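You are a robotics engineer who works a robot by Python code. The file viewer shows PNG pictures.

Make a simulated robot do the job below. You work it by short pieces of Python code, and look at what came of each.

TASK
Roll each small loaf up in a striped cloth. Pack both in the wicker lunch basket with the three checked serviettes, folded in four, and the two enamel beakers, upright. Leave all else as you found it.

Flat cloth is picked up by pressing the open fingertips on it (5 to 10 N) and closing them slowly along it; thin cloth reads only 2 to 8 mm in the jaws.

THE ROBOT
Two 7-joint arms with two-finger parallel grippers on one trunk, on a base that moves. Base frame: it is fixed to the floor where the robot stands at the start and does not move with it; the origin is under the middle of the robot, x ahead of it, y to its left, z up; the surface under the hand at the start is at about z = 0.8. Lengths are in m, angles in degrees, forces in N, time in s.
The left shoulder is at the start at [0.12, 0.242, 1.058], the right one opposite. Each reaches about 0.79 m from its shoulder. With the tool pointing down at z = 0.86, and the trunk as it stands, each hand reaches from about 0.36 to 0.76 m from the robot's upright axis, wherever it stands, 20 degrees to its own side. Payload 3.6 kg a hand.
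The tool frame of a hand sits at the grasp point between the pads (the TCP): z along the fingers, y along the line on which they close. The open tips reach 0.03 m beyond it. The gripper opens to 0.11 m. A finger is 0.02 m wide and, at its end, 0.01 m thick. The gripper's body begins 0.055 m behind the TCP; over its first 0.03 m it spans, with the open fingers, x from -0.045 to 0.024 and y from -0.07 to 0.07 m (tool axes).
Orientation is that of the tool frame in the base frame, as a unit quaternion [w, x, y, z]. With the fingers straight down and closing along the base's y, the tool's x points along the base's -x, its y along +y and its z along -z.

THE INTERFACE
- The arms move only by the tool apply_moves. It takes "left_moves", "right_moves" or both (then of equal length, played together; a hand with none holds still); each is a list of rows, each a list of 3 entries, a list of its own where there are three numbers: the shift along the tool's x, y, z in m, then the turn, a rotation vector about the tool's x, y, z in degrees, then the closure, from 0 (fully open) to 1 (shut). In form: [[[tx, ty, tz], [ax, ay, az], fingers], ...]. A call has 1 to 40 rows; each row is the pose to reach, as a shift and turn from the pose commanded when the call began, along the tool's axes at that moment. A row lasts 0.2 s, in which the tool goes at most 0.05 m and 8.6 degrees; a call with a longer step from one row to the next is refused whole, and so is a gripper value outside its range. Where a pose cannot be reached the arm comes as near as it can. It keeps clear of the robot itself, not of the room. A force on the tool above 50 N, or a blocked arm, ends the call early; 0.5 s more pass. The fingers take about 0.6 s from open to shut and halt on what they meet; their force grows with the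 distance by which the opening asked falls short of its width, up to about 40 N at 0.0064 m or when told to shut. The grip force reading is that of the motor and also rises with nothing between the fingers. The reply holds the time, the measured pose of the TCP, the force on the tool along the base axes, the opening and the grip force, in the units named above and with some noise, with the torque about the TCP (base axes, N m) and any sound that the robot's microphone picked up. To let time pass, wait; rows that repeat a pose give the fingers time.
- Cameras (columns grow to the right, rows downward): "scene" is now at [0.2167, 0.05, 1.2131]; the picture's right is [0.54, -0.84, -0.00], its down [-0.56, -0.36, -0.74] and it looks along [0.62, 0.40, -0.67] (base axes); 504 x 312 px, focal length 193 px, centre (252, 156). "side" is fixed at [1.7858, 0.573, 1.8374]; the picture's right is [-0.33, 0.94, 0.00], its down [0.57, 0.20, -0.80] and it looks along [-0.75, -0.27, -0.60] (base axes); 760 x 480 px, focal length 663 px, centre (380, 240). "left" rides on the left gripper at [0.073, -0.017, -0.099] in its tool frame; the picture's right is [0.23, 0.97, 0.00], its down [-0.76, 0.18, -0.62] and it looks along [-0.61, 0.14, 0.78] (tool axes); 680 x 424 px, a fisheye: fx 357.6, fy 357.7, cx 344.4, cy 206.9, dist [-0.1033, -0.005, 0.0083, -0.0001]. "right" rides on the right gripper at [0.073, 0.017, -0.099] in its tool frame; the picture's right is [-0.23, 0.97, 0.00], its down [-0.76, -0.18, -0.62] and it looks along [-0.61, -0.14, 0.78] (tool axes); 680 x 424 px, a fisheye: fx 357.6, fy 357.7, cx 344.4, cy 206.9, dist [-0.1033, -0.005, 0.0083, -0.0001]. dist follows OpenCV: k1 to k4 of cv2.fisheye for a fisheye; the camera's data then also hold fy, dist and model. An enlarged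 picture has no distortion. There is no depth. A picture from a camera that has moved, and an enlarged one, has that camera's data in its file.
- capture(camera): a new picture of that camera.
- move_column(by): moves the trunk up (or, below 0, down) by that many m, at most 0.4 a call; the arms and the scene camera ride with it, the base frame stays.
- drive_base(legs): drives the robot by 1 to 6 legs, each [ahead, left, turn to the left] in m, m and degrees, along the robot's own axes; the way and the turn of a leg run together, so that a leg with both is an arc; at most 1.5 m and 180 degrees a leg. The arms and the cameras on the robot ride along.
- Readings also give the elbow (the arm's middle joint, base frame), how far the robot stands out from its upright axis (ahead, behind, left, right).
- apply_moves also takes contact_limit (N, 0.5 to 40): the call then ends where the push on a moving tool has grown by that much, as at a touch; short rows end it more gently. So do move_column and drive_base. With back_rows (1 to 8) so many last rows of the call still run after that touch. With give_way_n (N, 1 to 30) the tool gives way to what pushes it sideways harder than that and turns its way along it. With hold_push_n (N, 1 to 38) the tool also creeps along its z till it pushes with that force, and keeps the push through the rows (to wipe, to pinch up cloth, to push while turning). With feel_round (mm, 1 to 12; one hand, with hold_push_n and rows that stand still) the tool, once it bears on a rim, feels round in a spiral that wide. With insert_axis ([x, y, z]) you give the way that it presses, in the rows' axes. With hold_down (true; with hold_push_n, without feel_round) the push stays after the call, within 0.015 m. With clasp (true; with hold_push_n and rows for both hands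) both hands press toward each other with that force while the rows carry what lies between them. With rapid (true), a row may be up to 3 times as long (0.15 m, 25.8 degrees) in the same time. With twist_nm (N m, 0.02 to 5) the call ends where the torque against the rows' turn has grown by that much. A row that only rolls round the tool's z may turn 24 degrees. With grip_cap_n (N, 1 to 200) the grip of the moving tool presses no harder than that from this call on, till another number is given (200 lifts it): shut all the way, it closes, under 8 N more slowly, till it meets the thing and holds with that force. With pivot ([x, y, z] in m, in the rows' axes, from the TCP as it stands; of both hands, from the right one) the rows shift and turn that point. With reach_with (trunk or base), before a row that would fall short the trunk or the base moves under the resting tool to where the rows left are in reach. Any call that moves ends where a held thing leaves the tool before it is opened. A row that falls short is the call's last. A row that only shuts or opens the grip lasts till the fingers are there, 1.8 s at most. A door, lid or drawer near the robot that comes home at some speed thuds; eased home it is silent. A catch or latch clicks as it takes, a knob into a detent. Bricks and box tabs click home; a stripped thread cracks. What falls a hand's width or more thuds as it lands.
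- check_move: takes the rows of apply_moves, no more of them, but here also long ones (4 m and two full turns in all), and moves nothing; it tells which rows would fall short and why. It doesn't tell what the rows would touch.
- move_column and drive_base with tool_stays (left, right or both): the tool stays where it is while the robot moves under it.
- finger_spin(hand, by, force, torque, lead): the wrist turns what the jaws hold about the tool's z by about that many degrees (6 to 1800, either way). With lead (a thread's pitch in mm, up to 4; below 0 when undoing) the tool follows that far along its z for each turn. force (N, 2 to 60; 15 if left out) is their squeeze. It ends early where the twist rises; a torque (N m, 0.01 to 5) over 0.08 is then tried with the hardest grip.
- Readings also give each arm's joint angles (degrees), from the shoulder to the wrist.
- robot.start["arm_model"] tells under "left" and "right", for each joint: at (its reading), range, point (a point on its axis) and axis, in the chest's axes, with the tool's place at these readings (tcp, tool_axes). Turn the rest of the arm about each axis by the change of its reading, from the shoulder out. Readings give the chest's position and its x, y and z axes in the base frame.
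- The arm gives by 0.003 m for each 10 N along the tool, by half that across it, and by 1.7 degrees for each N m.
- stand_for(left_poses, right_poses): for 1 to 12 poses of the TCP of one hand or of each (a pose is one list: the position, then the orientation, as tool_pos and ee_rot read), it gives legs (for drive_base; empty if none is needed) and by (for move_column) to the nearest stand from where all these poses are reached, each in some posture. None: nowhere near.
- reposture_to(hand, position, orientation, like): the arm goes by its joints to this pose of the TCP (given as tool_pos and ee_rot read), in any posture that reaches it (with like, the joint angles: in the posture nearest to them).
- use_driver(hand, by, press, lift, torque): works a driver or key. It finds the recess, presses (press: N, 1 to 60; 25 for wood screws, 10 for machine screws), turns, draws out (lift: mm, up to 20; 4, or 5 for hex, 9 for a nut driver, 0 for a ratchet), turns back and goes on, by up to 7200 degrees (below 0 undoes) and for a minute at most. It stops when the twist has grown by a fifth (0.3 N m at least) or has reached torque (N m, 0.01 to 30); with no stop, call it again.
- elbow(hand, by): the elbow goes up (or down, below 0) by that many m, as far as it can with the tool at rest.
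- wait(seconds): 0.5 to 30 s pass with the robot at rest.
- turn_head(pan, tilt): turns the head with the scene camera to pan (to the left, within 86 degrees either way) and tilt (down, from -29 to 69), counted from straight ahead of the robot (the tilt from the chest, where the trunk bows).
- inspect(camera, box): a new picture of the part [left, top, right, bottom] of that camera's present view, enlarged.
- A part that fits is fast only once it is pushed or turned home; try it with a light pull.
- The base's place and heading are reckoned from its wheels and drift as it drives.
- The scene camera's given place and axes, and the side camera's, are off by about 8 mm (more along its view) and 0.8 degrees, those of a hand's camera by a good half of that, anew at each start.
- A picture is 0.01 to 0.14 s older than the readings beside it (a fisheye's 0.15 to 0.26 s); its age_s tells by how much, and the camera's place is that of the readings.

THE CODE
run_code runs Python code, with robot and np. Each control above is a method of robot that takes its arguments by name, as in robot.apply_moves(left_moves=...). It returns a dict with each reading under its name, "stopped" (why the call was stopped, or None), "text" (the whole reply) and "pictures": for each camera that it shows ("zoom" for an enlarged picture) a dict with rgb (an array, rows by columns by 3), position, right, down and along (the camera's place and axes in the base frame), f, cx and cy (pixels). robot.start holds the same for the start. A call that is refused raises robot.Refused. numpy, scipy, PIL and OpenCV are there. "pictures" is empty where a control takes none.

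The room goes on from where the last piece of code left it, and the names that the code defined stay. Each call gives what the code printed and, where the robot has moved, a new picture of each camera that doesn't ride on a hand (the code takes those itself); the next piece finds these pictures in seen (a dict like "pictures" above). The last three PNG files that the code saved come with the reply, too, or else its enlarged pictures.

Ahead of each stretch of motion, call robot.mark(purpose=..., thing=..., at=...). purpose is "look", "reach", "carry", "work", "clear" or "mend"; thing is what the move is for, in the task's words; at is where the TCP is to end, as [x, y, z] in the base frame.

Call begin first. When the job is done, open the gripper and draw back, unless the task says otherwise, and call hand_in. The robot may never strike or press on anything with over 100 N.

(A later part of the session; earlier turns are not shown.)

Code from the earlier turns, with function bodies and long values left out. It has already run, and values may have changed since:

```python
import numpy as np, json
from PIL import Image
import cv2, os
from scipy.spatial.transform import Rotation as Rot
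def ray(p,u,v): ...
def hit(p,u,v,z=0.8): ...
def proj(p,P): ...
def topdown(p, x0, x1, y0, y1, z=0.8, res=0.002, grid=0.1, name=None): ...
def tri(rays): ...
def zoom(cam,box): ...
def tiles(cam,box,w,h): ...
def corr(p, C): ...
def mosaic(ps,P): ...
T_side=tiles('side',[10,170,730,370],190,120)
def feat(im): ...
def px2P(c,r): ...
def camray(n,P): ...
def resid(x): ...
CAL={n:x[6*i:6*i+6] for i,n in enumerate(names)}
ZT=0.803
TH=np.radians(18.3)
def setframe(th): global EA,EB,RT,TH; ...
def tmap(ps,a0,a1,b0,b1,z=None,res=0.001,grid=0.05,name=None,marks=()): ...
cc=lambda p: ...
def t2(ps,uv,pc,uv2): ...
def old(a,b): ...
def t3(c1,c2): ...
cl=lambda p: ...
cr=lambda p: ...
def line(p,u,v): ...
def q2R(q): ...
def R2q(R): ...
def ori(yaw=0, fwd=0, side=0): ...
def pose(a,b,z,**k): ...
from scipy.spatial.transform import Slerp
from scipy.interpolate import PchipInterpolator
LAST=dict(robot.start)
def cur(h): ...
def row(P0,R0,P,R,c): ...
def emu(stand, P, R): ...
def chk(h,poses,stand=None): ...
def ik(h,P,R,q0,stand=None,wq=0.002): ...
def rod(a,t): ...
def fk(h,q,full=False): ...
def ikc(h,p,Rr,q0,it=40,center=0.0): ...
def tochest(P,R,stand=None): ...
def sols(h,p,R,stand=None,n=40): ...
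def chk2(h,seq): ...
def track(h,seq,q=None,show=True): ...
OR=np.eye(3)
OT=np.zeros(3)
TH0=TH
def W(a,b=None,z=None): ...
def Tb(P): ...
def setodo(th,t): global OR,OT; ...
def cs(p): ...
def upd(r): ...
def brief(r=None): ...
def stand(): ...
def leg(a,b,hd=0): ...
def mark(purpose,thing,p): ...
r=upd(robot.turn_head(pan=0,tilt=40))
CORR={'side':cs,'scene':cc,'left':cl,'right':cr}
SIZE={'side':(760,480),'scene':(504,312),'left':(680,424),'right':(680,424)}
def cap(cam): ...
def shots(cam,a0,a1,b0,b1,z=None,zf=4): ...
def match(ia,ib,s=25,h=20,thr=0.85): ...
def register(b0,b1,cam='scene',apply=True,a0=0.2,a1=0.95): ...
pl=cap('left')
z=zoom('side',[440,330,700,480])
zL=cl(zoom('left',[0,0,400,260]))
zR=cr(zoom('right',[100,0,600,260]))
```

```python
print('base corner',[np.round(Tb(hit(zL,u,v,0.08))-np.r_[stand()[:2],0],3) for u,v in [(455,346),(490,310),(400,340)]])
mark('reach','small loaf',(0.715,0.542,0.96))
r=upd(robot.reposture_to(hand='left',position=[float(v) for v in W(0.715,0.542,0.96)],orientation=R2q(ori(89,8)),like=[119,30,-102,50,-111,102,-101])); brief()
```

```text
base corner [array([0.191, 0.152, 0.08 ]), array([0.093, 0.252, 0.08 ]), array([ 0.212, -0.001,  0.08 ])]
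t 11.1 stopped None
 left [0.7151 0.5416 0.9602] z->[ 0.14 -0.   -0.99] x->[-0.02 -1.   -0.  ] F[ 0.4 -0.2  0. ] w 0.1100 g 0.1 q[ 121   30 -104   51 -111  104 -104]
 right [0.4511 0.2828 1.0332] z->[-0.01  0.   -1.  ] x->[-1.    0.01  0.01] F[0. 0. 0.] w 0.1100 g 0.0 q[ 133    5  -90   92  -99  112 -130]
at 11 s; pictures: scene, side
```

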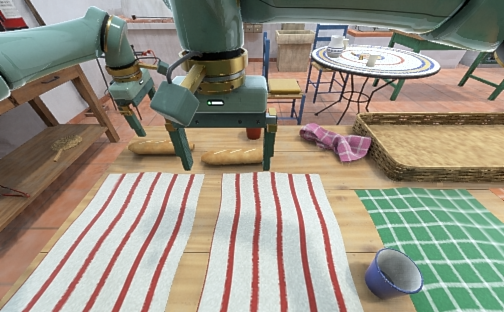

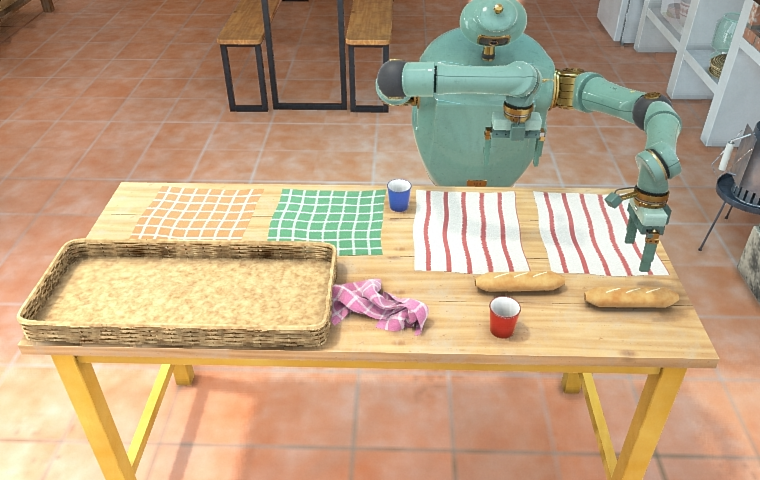

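```python
CL={'left':0.0,'right':0.0}
def cw(w): return float(np.clip(1-w/0.11,0,1))
CMD={}
def start_pose(h):
    P,R=cur(h)
    if h in CMD:
        Pc,Rc=CMD[h]
        if np.linalg.norm(Pc-P)<0.012 and np.degrees(Rot.from_matrix(Rc@R.T).magnitude())<4: return Pc,Rc
    return P,R
def plan(ways,v=0.04,w=8.0,ease=True):
    # ways: {hand:[(p_table,R,width or None),...]} with equal counts; smooth, synchronised
    K={}
    for h,wp in ways.items():
        P0,R0=start_pose(h); Ps=[P0];Rs=[R0];Cs=[CL[h]]
        for p,R,wd in wp:
            Ps.append(Ps[-1] if p is None else W(p));Rs.append(Rs[-1] if R is None else R);Cs.append(Cs[-1] if wd is None else cw(wd))
        K[h]=(np.array(Ps),Rot.from_matrix(np.array(Rs)),np.array(Cs))
    n=len(next(iter(ways.values()))); vs=np.broadcast_to(v,n)
    d=np.max([np.maximum.reduce([np.linalg.norm(np.diff(P,axis=0),axis=1)/vs,np.degrees((R[:-1].inv()*R[1:]).magnitude())/w,np.abs(np.diff(C))/0.34,np.full(n,0.3)]) for P,R,C in K.values()],0)
    s=np.r_[0,np.cumsum(d)]; N=int(np.ceil(s[-1]))+(1 if ease else 0)
    while True:
        u=np.arange(1,N+1)/N
        if ease and N>3:
            wgt=np.ones(N);wgt[0]=0.6;wgt[-1]=0.45;u=np.cumsum(wgt)/wgt.sum()
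        ss=np.clip(u*s[-1],0,s[-1]); out={};ok=True
        for h,(P,R,C) in K.items():
            Pi=PchipInterpolator(s,Tb(P))(ss) if n>1 else Tb(P[0]+np.outer(ss/s[-1],P[1]-P[0])); Pi=W(Pi)
            Ri=Slerp(s,R)(ss);Ci=np.interp(ss,s,C); out[h]=list(zip(Pi,Ri.as_matrix(),Ci))
            Ra=Rot.concatenate([R[0],Ri])
            if np.linalg.norm(np.diff(np.vstack([P[0],Pi]),axis=0),axis=1).max()>0.049 or np.degrees((Ra[:-1].inv()*Ra[1:]).magnitude()).max()>8.5: ok=False
        if ok: return out
        N+=1
def torows(h,seq):
    P0,R0=start_pose(h); return [row(P0,R0,P,R,c) for P,R,c in seq]
def play(seqs,check=True,dry=False,**kw):
    N=len(next(iter(seqs.values()))); r=None
    for i in range(0,N,40):
        args={h+'_moves':torows(h,sq[i:i+40]) for h,sq in seqs.items()}
        if check or dry:
            t=robot.check_move(**args)['text']
            if dry: print(N,'rows',t); return
            if 'every row is in reach' not in t or 'fall short' in t: raise RuntimeError(t)
        r=upd(robot.apply_moves(**args,**kw))
        for h,sq in seqs.items():
            e=sq[i:i+40][-1]; CL[h]=e[2]
            if r['stopped'] or 'hold_push_n' in kw: CMD.pop(h,None)
            else: CMD[h]=(e[0],e[1])
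        if r['stopped']: print('STOP',r['stopped']); break
    ex=[l for l in r['text'].split('\n') if not any(l.startswith(k_) for k_ in('t:','left_','right_','trunk travel','robot x','stands out','chest','head pan'))]
    if ex: print('note:',ex)
    return r
def go(left=None,right=None,v=0.04,w=8.0,ease=True,hold=0,**kw):
    ways={h:x for h,x in(('left',left),('right',right)) if x is not None}
    sq=plan(ways,v,w,ease)
    for h in sq: sq[h]+= [sq[h][-1]]*hold
    return play(sq,**kw)
RL1=ori(91.2,8);RR1=ori(-86.5,8,15)
gL=np.array([0.7303,0.542,0.843]);gR=np.array([0.6838,0.292,0.843])
zt=lambda R:RT.T@R[:,2]
mark('reach','small loaves',gR)
go(left=[((0.718,0.542,0.94),RL1,0.09),(gL-0.05*zt(RL1),RL1,0.072)],right=[((0.63,0.27,0.95),ori(-72,7,13),0.08),(gR-0.05*zt(RR1),RR1,0.072)]); brief()
def view(name='h.png',pts=None,cams=('left','right')):
    ims=[]
    for c in cams:
        p=cap(c); im=np.ascontiguousarray(p['rgb']).copy()
        if pts is not None:
            for uv in proj(p,W(np.array(pts))): cv2.circle(im,tuple(int(x) for x in uv),3,(0,0,255),-1)
        ims.append(im)
    Image.fromarray(np.hstack(ims)).save(name)
view(pts=[(0.7352,0.4365,0.8243),(0.7306,0.648,0.8243),(0.6929,0.1915,0.8242),(0.68,0.402,0.8242),(0.7412,0.4786,0.8439),(0.7251,0.6035,0.844),(0.6971,0.2339,0.8442),(0.6745,0.3576,0.844)])
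```

```text
note: ["left joints allow a turn about the tool's z of: [70.0, -280.0]", "right joints allow a turn about the tool's z of: [250.0, -100.0]"]
t 14.8 stopped None
 left [0.7233 0.5429 0.8924] z->[ 0.14  0.   -0.99] x->[ 0.02 -1.    0.  ] F[-0.2 -0.3  0.1] w 0.0720 g 0.0 q[ 114   30 -103   50 -111   96  -98]
 right [0.676  0.2789 0.8917] z->[ 0.14  0.26 -0.96] x->[-0.06  0.97  0.25] F[-0.5 -0.2 -0.4] w 0.0710 g 0.1 q[ 108   -1  -91   49 -110   88  -70]
at 15 s; pictures: scene, side, h.png
```

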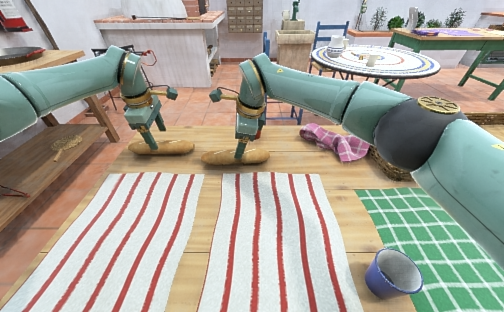

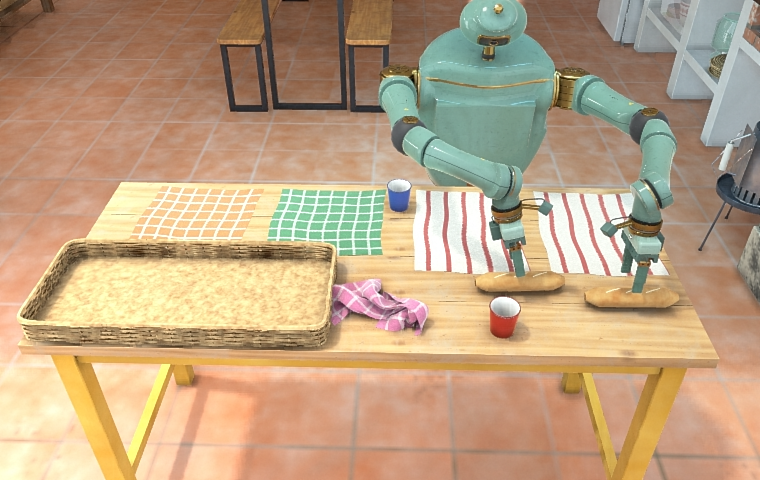

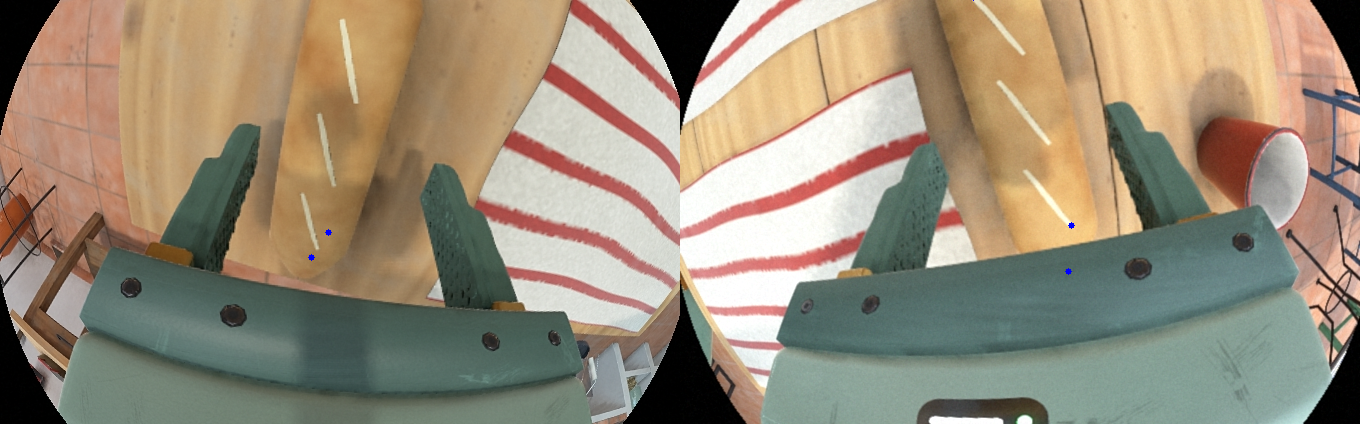

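```python
def tips(h):
    P,R=cur(h); w=LAST[h+'_gripper_width']/2
    return np.array([P+R@np.array([sx*0.0,sy*(w+0.005),0.03]) for sy in(-1,1) for sx in(0,)])
def zoomat(cam,p,zf=6,pts=None):
    c=cap(cam); u,v=proj(c,W(p)); Wd,H=SIZE[cam]; w,h=Wd/zf,H/zf
    l=np.clip(u-w/2,0,Wd-w);t=np.clip(v-h/2,0,H-h); z=CORR[cam](zoom(cam,[l,t,l+w,t+h]))
    im=np.ascontiguousarray(z['rgb']).copy()
    if pts is not None:
        for uv in proj(z,np.array(pts)): cv2.circle(im,tuple(int(round(x)) for x in uv),2,(255,0,255),-1)
    return z,im
def tipbox(h):
    P,R=cur(h); w=LAST[h+'_gripper_width']/2
    return np.array([P+R@np.array([sx*0.01,sy*(w+d),0.03]) for sy in(-1,1) for sx in(-1,1) for d in(0,0.01)])
def grid2(ims,name,cols=2,wd=760):
    ims=[cv2.resize(i,(wd,int(round(i.shape[0]*wd/i.shape[1]))),interpolation=cv2.INTER_CUBIC) for i in ims]
    rows=[]
    for j in range(0,len(ims),cols):
        rr=ims[j:j+cols];H=max(i.shape[0] for i in rr); rr=[np.pad(i,((0,H-i.shape[0]),(0,0),(0,0))) for i in rr]
        rr+= [np.zeros_like(rr[0])]*(cols-len(rr)); rows.append(np.hstack(rr))
    Image.fromarray(np.vstack(rows)).save(name)
ims=[]
for h in('left','right'):
    for cam in('side','scene'): ims.append(zoomat(cam,Tb(tips(h).mean(0)),6,tipbox(h))[1])
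grid2(ims,'tips.png')
ims=[]
for h in('left','right'):
    P,R=cur(h); ims.append(zoomat(h,Tb(tips(h).mean(0)),2.5,tipbox(h))[1])
grid2(ims,'tips2.png')
```

```text
at 15 s; pictures: tips.png, tips2.png
```

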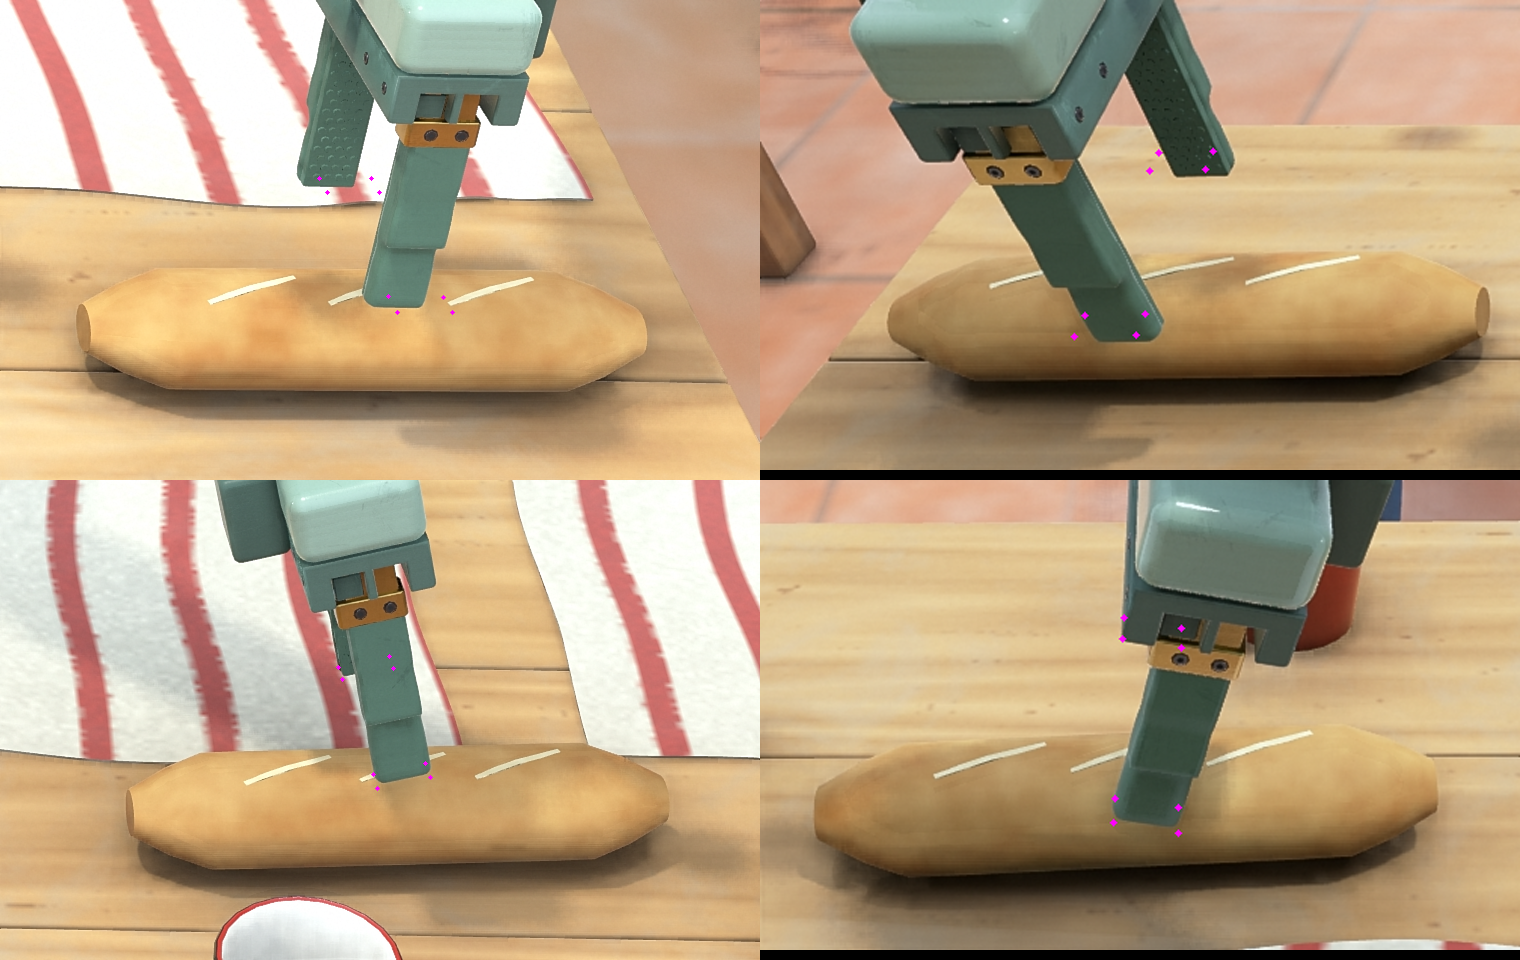

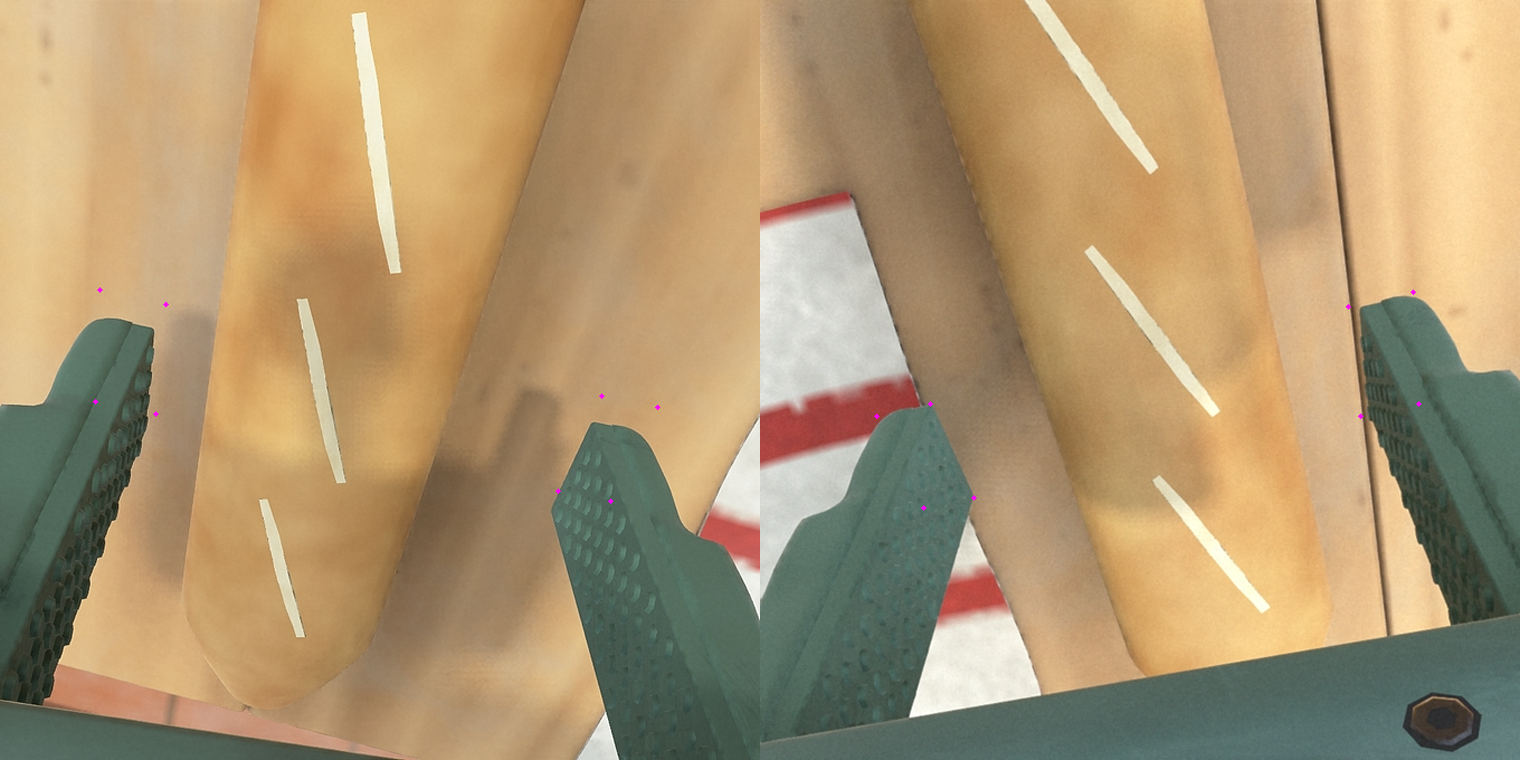

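```python
OFF={'left':np.array([-0.002,-0.008,0.0]),'right':np.array([-0.001,0.0,0.001])}
mark('reach','small loaves',gR)
go(left=[(gL-OFF['left'],RL1,0.068)],right=[(gR-OFF['right'],RR1,0.068)],v=0.02); brief()
go(left=[(None,None,0.0)],right=[(None,None,0.0)],grip_cap_n=12,ease=False,hold=2); brief()
mark('carry','small loaves',gR+[0,0,0.05])
go(left=[(gL-OFF['left']+[-0.02,0,0.05],None,None)],right=[(gR-OFF['right']+[-0.02,0,0.05],None,None)],v=0.025,hold=1); brief()
view()
```

```text
note: ["left joints allow a turn about the tool's z of: [70.0, -280.0]", "right joints allow a turn about the tool's z of: [250.0, -100.0]"]
t 16.0 stopped None
 left [0.7324 0.5508 0.8424] z->[ 0.14  0.   -0.99] x->[ 0.02 -1.    0.  ] F[-0.1 -0.3  0. ] w 0.0690 g 0.1 q[ 108   28 -102   43 -110   91  -99]
 right [0.6844 0.2921 0.8431] z->[ 0.14  0.26 -0.96] x->[-0.06  0.97  0.25] F[-0.1 -0.3 -0.3] w 0.0680 g 0.0 q[ 103   -6  -92   39 -110   84  -73]
note: ["left joints allow a turn about the tool's z of: [70.0, -280.0]", "right joints allow a turn about the tool's z of: [250.0, -100.0]"]
t 19.0 stopped None
 left [0.7319 0.5506 0.8428] z->[ 0.14  0.   -0.99] x->[ 0.02 -1.    0.  ] F[ 0.3 -0.5 -0.1] w 0.0421 g 6.9 q[ 108   28 -102   44 -110   91  -99]
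 right [0.6841 0.2922 0.8434] z->[ 0.14  0.25 -0.96] x->[-0.06  0.97  0.25] F[-0.5 -0.3 -0.3] w 0.0422 g 8.6 q[ 103   -6  -92   40 -110   84  -72]
note: ["left joints allow a turn about the tool's z of: [70.0, -280.0]", "right joints allow a turn about the tool's z of: [250.0, -100.0]"]
t 20.3 stopped None
 left [0.7128 0.5504 0.8924] z->[ 0.14 -0.   -0.99] x->[ 0.02 -1.    0.  ] F[-0.   0.2 -1.4] w 0.0421 g 7.8 q[ 114   33 -103   55 -111   96  -96]
 right [0.6643 0.2921 0.8924] z->[ 0.14  0.26 -0.96] x->[-0.06  0.97  0.25] F[-0.2 -0.  -1.3] w 0.0420 g 7.7 q[ 109   -1  -91   52 -110   88  -66]
at 20 s; pictures: scene, side, h.png
```

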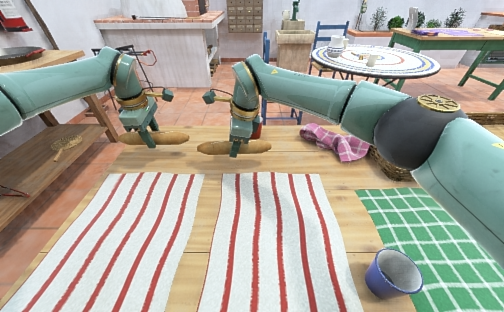

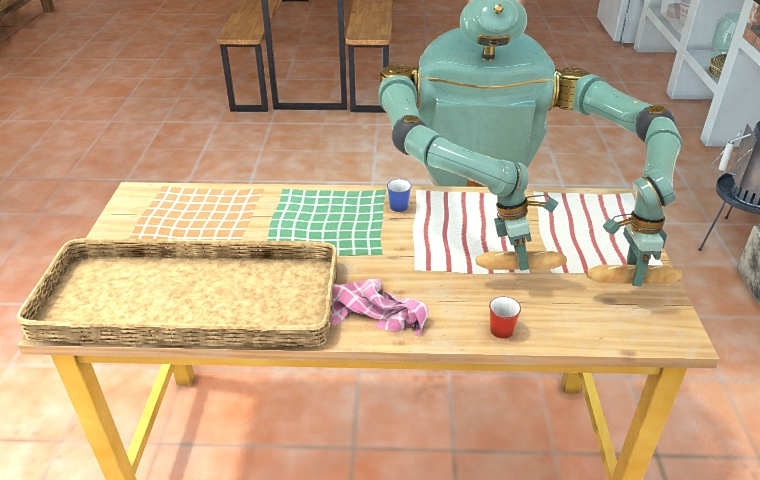

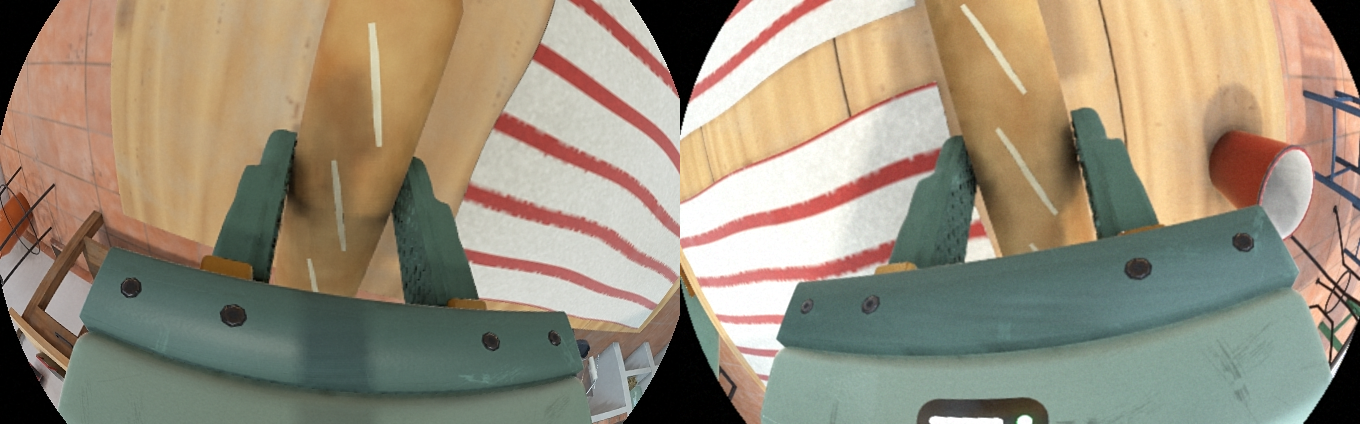

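```python
tmap(shots('side',0.22,0.7,0.0,0.72),0.22,0.7,0.0,0.72,res=0.0006,name='m.png')
def rz(d): return Rot.from_euler('z',d,degrees=True).as_matrix()
RL2=rz(-2.4)@RL1; RR2=rz(-4.7)@RR1
pL=np.array([0.418,0.53,0.845])-OFF['left']; pR=np.array([0.418,0.193,0.845])-OFF['right']
go(left=[(pL+[0.03,0,0.04],RL2,None),(pL,RL2,None)],right=[(pR+[0.03,0,0.04],RR2,None),(pR,RR2,None)],dry=True)
for s2 in [(-0.09,0.36,0),(-0.11,0.36,0)]:
    Ls=[(None,pL,RL2),(s2,(0.28,0.635,0.9),ori(179)),(s2,(0.28,0.635,0.833),ori(179)),(s2,(0.47,0.615,0.84),ori(179,-35)),(s2,(0.28,0.30,0.9),ori(179)),(s2,(0.28,0.28,0.833),ori(179)),(s2,(0.47,0.28,0.84),ori(179,-35)),(s2,(0.38,0.53,0.87),ori(179,20)),(s2,(0.66,0.53,0.87),ori(179,20))]
    Rs=[(None,pR,RR2),(s2,(0.28,0.425,0.9),ori(-181)),(s2,(0.28,0.445,0.833),ori(-181)),(s2,(0.47,0.445,0.84),ori(-181,-35)),(s2,(0.28,0.09,0.9),ori(-181)),(s2,(0.28,0.09,0.833),ori(-181)),(s2,(0.47,0.11,0.84),ori(-181,-35)),(s2,(0.38,0.195,0.87),ori(-181,20)),(s2,(0.66,0.195,0.87),ori(-181,20))]
    track('left',Ls);print(chk2('left',Ls));track('right',Rs);print(chk2('right',Rs))
```

```text
9 rows every row is in reach
   [0.42 0.54 0.84] [ 108.   77.  -98.  138. -131.   98.  -58.] err 0.000 elbow [-0.01  0.81  1.06]
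   [0.28 0.64 0.9 ] [ 116.   73.  -92.  142. -120.  112.   31.] err 0.000 elbow [0.01 0.81 1.08]
   [0.28 0.64 0.83] [ 106.   72.  -98.  141. -129.  102.   37.] err 0.000 elbow [0.01 0.81 1.05]
   [0.47 0.62 0.84] [ 112.   27. -116.   59. -105.  131.  -21.] err 0.000 elbow [0.23 0.7  1.07]
   [0.28 0.3  0.9 ] [ 121.    1.  -96.  109. -107.   96.   76.] err 0.000 elbow [0.28 0.57 1.13]
   [0.28 0.28 0.83] [ 114.   -4. -103.  105. -112.   89.   80.] err 0.000 elbow [0.29 0.54 1.1 ]
   [0.47 0.28 0.84] [ 101.  -23.  -94.   15. -118.  136.  -10.] err 0.028 elbow [0.29 0.44 1.03]
   [0.38 0.53 0.87] [ 122.   45. -110.  133. -134.   90.   63.] err 0.000 elbow [0.14 0.76 1.11]
   [0.66 0.53 0.87] [ 110.   16. -103.   49. -113.   79.   12.] err 0.000 elbow [0.26 0.64 1.07]
left hand would fall short: row 7, 8 (row 7: the arm would meet the other arm; short by 0.124 m and 25.0 degrees; another posture of the arm reaches the last pose; with reach_with the robot looks for a place from which the rows are in reach)
   [0.42 0.19 0.84] [ 114.   30. -105.  131. -126.   77.   -6.] err 0.000 elbow [ 0.43 -0.01  1.09]
   [0.28 0.42 0.9 ] [ 121.    1.  -96.  109. -106.   95.   79.] err 0.000 elbow [0.41 0.15 1.14]
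   [0.28 0.44 0.83] [ 114.   -4. -103.  105. -112.   89.   83.] err 0.000 elbow [0.4  0.17 1.1 ]
   [0.47 0.44 0.84] [ 101.  -23.  -94.   15. -118.  136.   -9.] err 0.028 elbow [0.34 0.26 1.03]
   [0.28 0.09 0.9 ] [ 121.   73.  -98.  142. -118.  110.   34.] err 0.000 elbow [ 0.32 -0.2   1.09]
   [0.28 0.09 0.83] [ 106.   73.  -98.  142. -129.  102.   39.] err 0.000 elbow [ 0.32 -0.2   1.05]
   [0.47 0.11 0.84] [ 112.   27. -116.   59. -105.  131.  -19.] err 0.000 elbow [0.44 0.01 1.07]
   [0.38 0.2  0.87] [ 120.   46. -108.  133. -136.   92.   63.] err 0.000 elbow [ 0.41 -0.09  1.11]
   [0.66 0.2  0.87] [ 111.   16. -103.   50. -113.   79.   14.] err 0.000 elbow [0.43 0.07 1.07]
right hand would fall short: row 4 (row 4: joint 2 at its end (1 is at the shoulder); short by 0.029 m and 5.0 degrees; another posture of the arm reaches the last pose; with reach_with the robot looks for a place from which the rows are in reach)
   [0.42 0.54 0.84] [ 108.   77.  -98.  138. -131.   98.  -58.] err 0.000 elbow [-0.01  0.81  1.06]
   [0.28 0.64 0.9 ] [ 116.   70.  -94.  137. -120.  111.   30.] err 0.000 elbow [0.02 0.81 1.08]
   [0.28 0.64 0.83] [ 107.   70.  -99.  137. -127.  101.   35.] err 0.000 elbow [0.03 0.81 1.06]
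   [0.47 0.62 0.84] [ 110.   22. -118.   48. -106.  135.  -29.] err 0.000 elbow [0.24 0.67 1.07]
   [0.28 0.3  0.9 ] [ 120.    2.  -96.  106. -107.   97.   72.] err 0.000 elbow [0.28 0.57 1.13]
   [0.28 0.28 0.83] [ 114.   -3. -103.  102. -112.   90.   76.] err 0.000 elbow [0.29 0.55 1.09]
   [0.47 0.28 0.84] [ 110.  -16. -112.   25.  -83.  121.    1.] err 0.064 elbow [0.29 0.48 1.07]
   [0.38 0.53 0.87] [ 122.   45. -109.  129. -133.   89.   60.] err 0.016 elbow [0.15 0.76 1.11]
   [0.66 0.53 0.87] [ 109.    9. -102.   35. -111.   80.    4.] err 0.000 elbow [0.27 0.61 1.07]
left hand would fall short: row 7, 8 (row 7: the arm would meet the other arm; short by 0.137 m and 27.0 degrees; another posture of the arm reaches the last pose; with reach_with the robot looks for a place from which the rows are in reach)
   [0.42 0.19 0.84] [ 114.   30. -105.  131. -126.   77.   -6.] err 0.000 elbow [ 0.43 -0.01  1.09]
   [0.28 0.42 0.9 ] [ 121.    2.  -97.  106. -106.   96.   75.] err 0.000 elbow [0.41 0.15 1.13]
   [0.28 0.44 0.83] [ 114.   -3. -103.  102. -112.   90.   78.] err 0.000 elbow [0.4  0.17 1.09]
   [0.47 0.44 0.84] [ 109.  -16. -114.   22.  -83.  123.    0.] err 0.066 elbow [0.37 0.23 1.06]
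   [0.28 0.09 0.9 ] [ 121.   70.  -99.  137. -118.  109.   33.] err 0.001 elbow [ 0.33 -0.2   1.09]
   [0.28 0.09 0.83] [ 107.   70.  -99.  137. -127.  101.   37.] err 0.000 elbow [ 0.33 -0.2   1.06]
   [0.47 0.11 0.84] [ 110.   22. -118.   48. -106.  135.  -27.] err 0.000 elbow [0.44 0.04 1.07]
   [0.38 0.2  0.87] [ 120.   45. -107.  129. -134.   91.   61.] err 0.000 elbow [ 0.41 -0.09  1.11]
   [0.66 0.2  0.87] [ 109.   10. -102.   36. -111.   80.    6.] err 0.000 elbow [0.43 0.11 1.07]
right hand would fall short: row 4, 5 (row 4: joint 2 at its end (1 is at the shoulder); short by 0.042 m and 9.0 degrees; another posture of the arm reaches the last pose; with reach_with the robot looks for a place from which the rows are in reach)
at 20 s; pictures: scene, side, m.png
```

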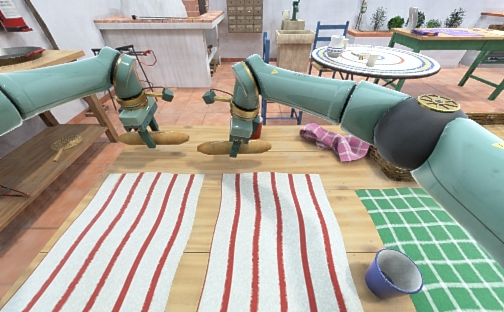

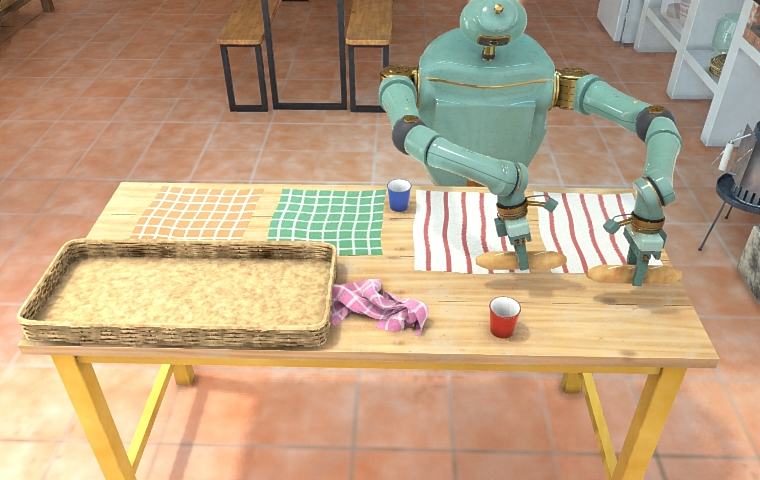

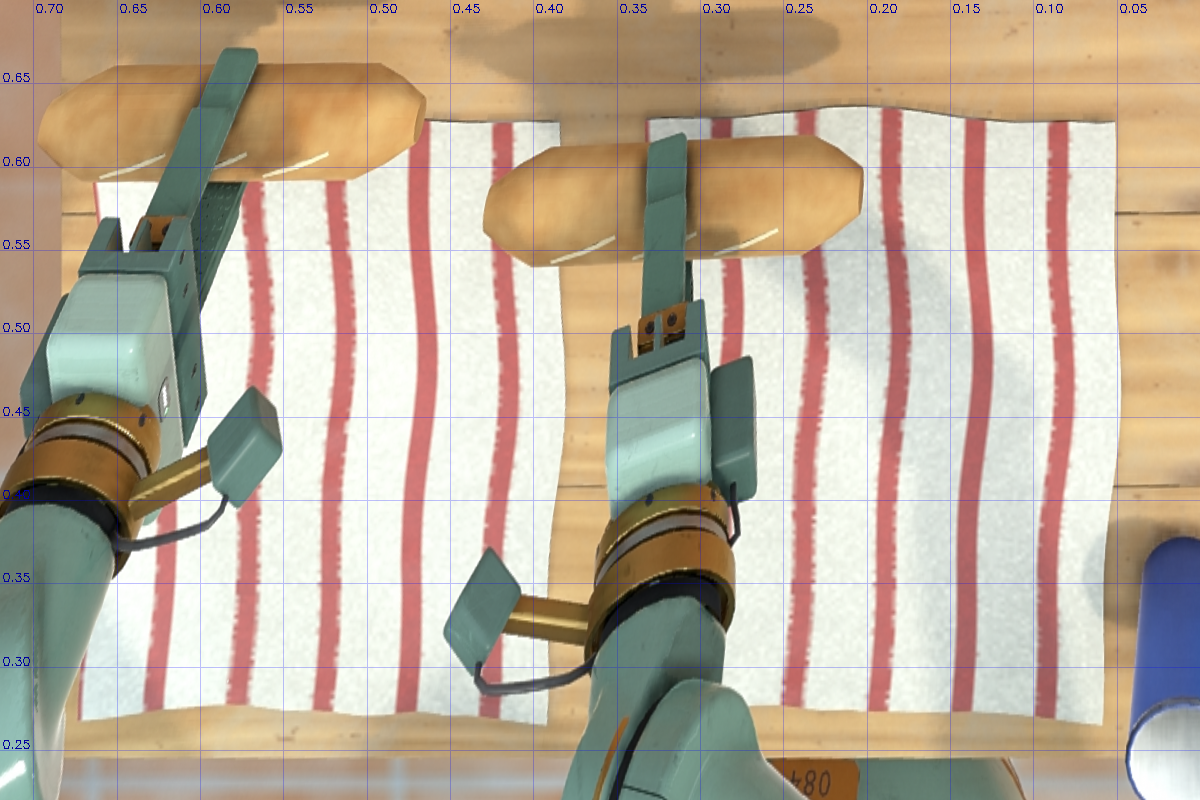

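```python
pL=np.array([0.414,0.527,0.8455])-OFF['left']; pR=np.array([0.414,0.189,0.8455])-OFF['right']
mark('carry','small loaves',pR)
go(left=[(pL+[0.06,0,0.045],RL2,None),(pL+[0.002,0,0.012],RL2,None),(pL,RL2,None)],right=[(pR+[0.06,0.015,0.045],RR2,None),(pR+[0.002,0,0.012],RR2,None),(pR,RR2,None)],v=[0.04,0.03,0.008],hold=2); brief()
ims=[zoomat('side',p,5)[1] for p in(pR,pL)]; grid2(ims,'z.png')
```

```text
note: ["left joints allow a turn about the tool's z of: [120.0, -230.0]", "right joints allow a turn about the tool's z of: [210.0, -210.0]"]
t 23.0 stopped None
 left [0.4153 0.5348 0.8451] z->[ 0.14 -0.   -0.99] x->[-0.02 -1.   -0.  ] F[-0.1 -0.1 -1. ] w 0.0421 g 7.0 q[ 115   76 -106  139 -130   96  -56]
 right [0.4143 0.1898 0.845 ] z->[ 0.16  0.25 -0.96] x->[0.02 0.97 0.25] F[-0.2 -0.  -0.9] w 0.0420 g 8.2 q[ 103   32  -94  132 -134   90  -13]
at 23 s; pictures: scene, side, z.png
```

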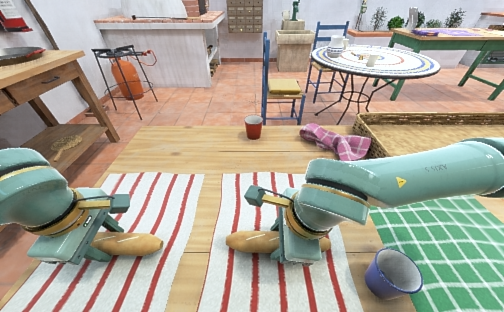

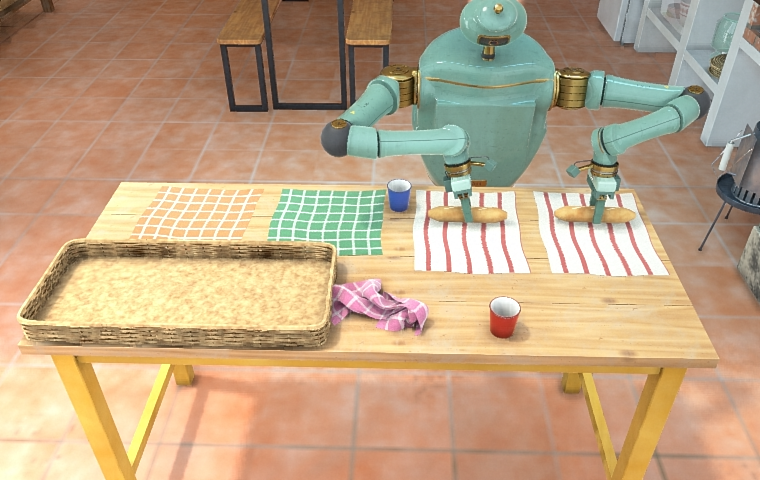

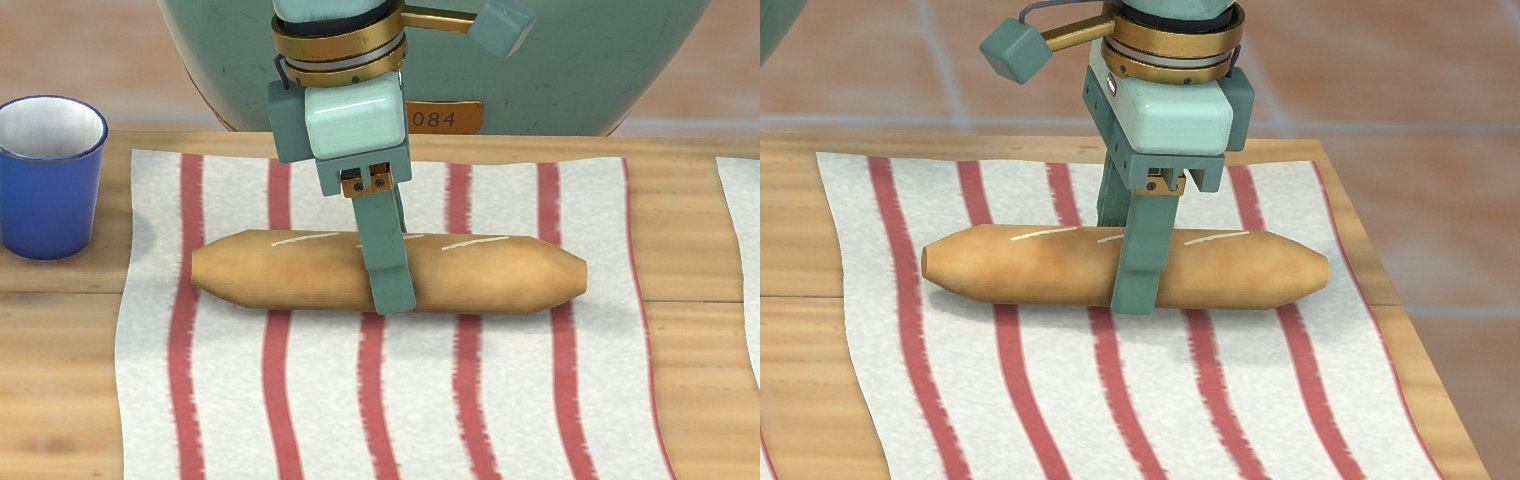

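```python
mark('clear','small loaves',pR+[0,0,0.07])
dz=np.array([0,0,-0.001])
go(left=[(pL+dz,None,0.06)],right=[(pR+dz,None,0.06)],ease=False,hold=1)
go(left=[(pL-0.045*zt(RL2),None,0.06),(pL+[0,-0.01,0.075],ori(115,4),0.05)],right=[(pR-0.045*zt(RR2),None,0.06),(pR+[0,0.02,0.075],ori(-115,4,4),0.05)],grip_cap_n=200); brief()
mark('reach','striped cloth',(0.28,0.425,0.833))
r=upd(robot.drive_base(legs=[leg(-0.09,0.36)])); CMD.clear(); print(r['stopped'],stand())
A,B=register(-0.3,0.72); print(stand())
Image.fromarray(np.vstack([A,B])).save('m.png')
```

```text
note: ["left joints allow a turn about the tool's z of: [120.0, -230.0]", "right joints allow a turn about the tool's z of: [210.0, -210.0]"]
note: ["left joints allow a turn about the tool's z of: [140.0, -210.0]", "right joints allow a turn about the tool's z of: [200.0, -180.0]"]
t 26.4 stopped None
 left [0.4159 0.5242 0.9205] z->[ 0.07  0.   -1.  ] x->[ 0.42 -0.91  0.03] F[-0.   0.2  0.1] w 0.0511 g 0.1 q[ 124   72  -98  136 -119  111  -36]
 right [0.4148 0.2091 0.92  ] z->[ 0.07  0.07 -1.  ] x->[0.42 0.9  0.09] F[-0.1  0.1  0. ] w 0.0510 g 0.0 q[ 113   22  -86  122 -120  108    1]
None [-0.08650438  0.36156875  0.10720486]
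scene n 121 inl 86 rot -0.42 scale 1.0011 shift(table) [ 0.0011 -0.0002] spread [0.15 0.17]
[-0.0902786   0.35812059  0.53078466]
at 28 s; pictures: scene, side, m.png
```

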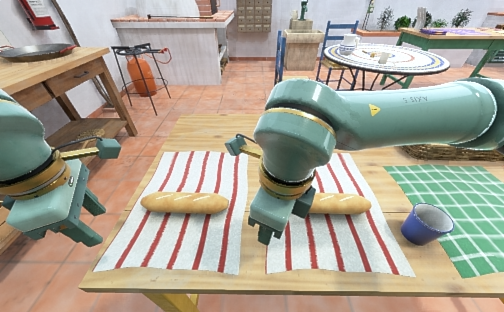

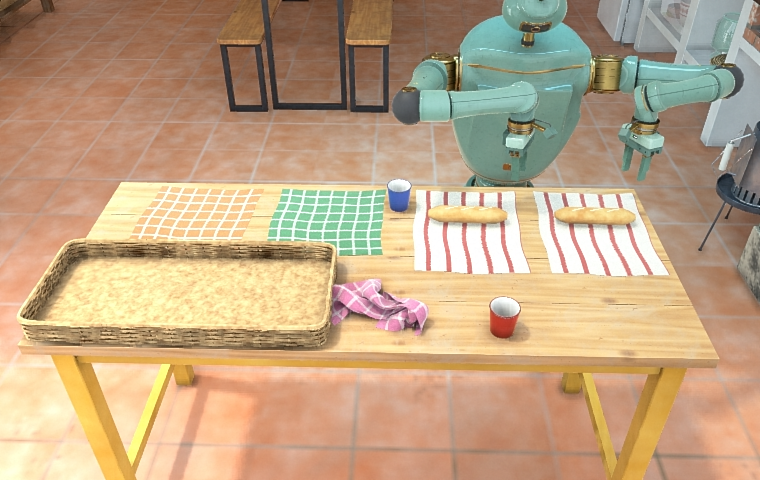

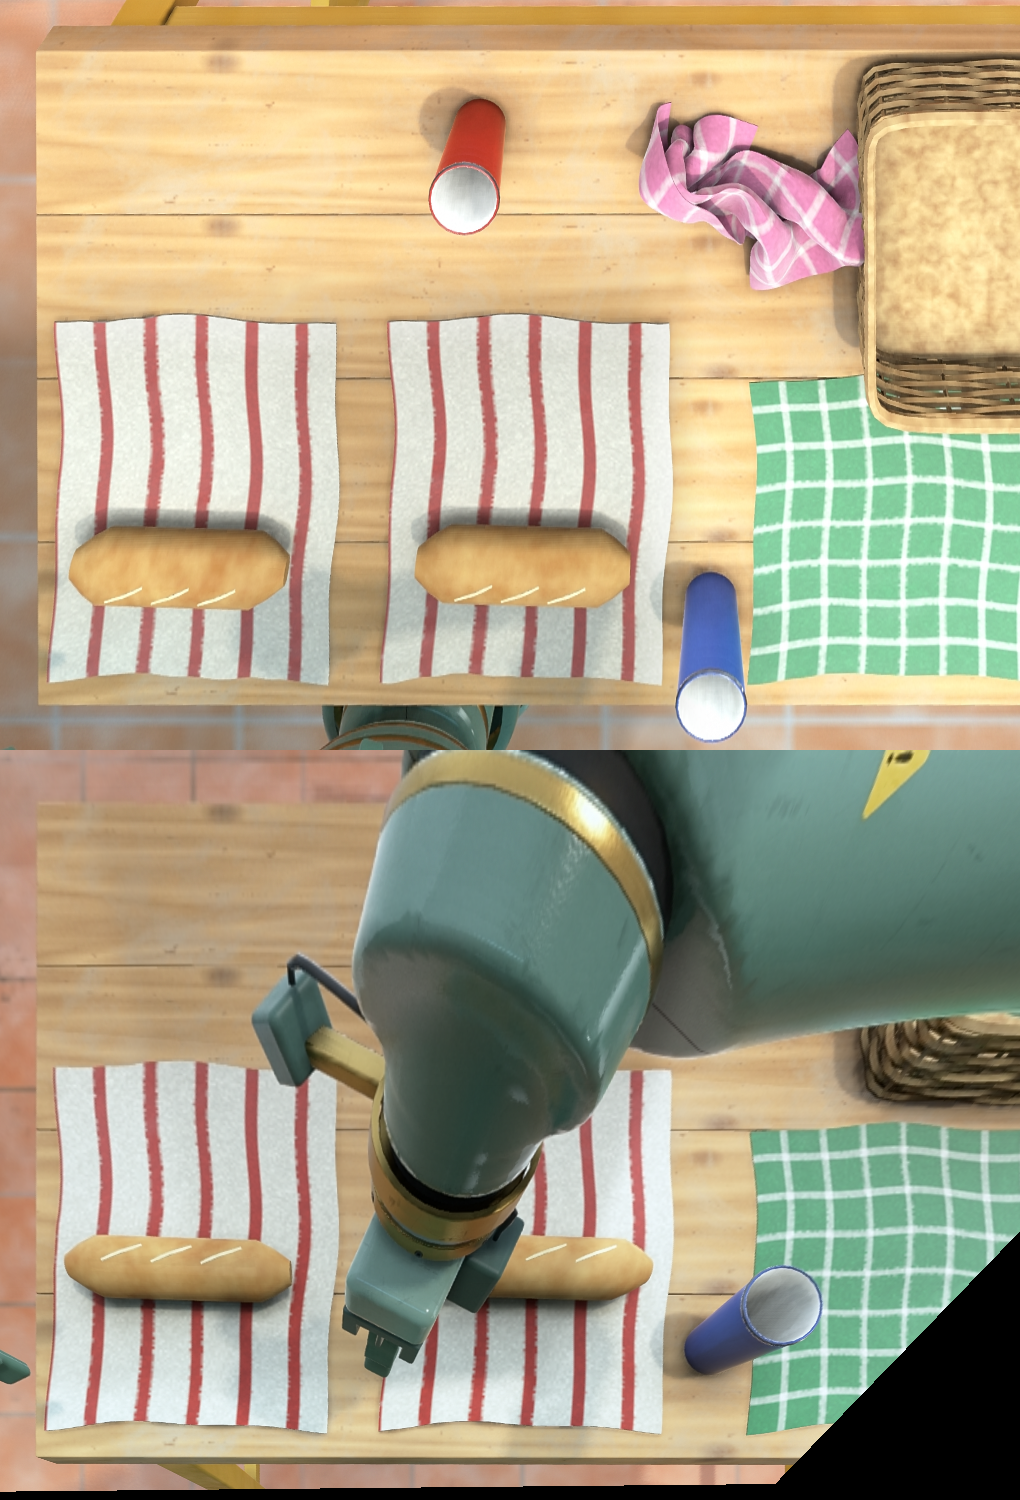

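```python
RN=ori(179)
qL=np.array([0.281,0.633,0.845]);qR=np.array([0.280,0.431,0.845])
mark('reach','striped cloth',qR)
go(left=[(qL-OFF['left']+[0.008,0,0.035],ori(170),0.044),(qL-OFF['left'],RN,0.044)],right=[(qR-OFF['right']+[0.008,-0.015,0.035],ori(-172),0.044),(qR-OFF['right'],RN,0.044)],v=[0.04,0.025]); brief()
def tipviews(name='tips.png',cams=('side','scene'),hands=('left','right'),zf=6):
    ims=[];zz={}
    for h in hands:
        for cam in cams:
            c=h if cam=='hand' else cam
            zz[h,cam],im=zoomat(c,Tb(tips(h).mean(0)),zf if cam!='hand' else 2.5,tipbox(h)+RT@OFF[h]); ims.append(im)
    grid2(ims,name,cols=len(cams) if len(cams)>1 else 2); return zz
zz=tipviews()
```

```text
note: ["left joints allow a turn about the tool's z of: [210.0, -140.0]", "right joints allow a turn about the tool's z of: [120.0, -250.0]"]
t 30.6 stopped None
 left [0.2831 0.6404 0.8451] z->[-0. -0. -1.] x->[ 1.   -0.02 -0.  ] F[0.2 0.  0.1] w 0.0451 g 0.1 q[ 106   74  -96  140 -127  104   32]
 right [0.2815 0.4309 0.8439] z->[-0.  0. -1.] x->[ 1.   -0.02 -0.  ] F[-0.2 -0.   0. ] w 0.0450 g 0.0 q[  98    0  -88  107 -135  115   70]
at 31 s; pictures: scene, side, tips.png
```

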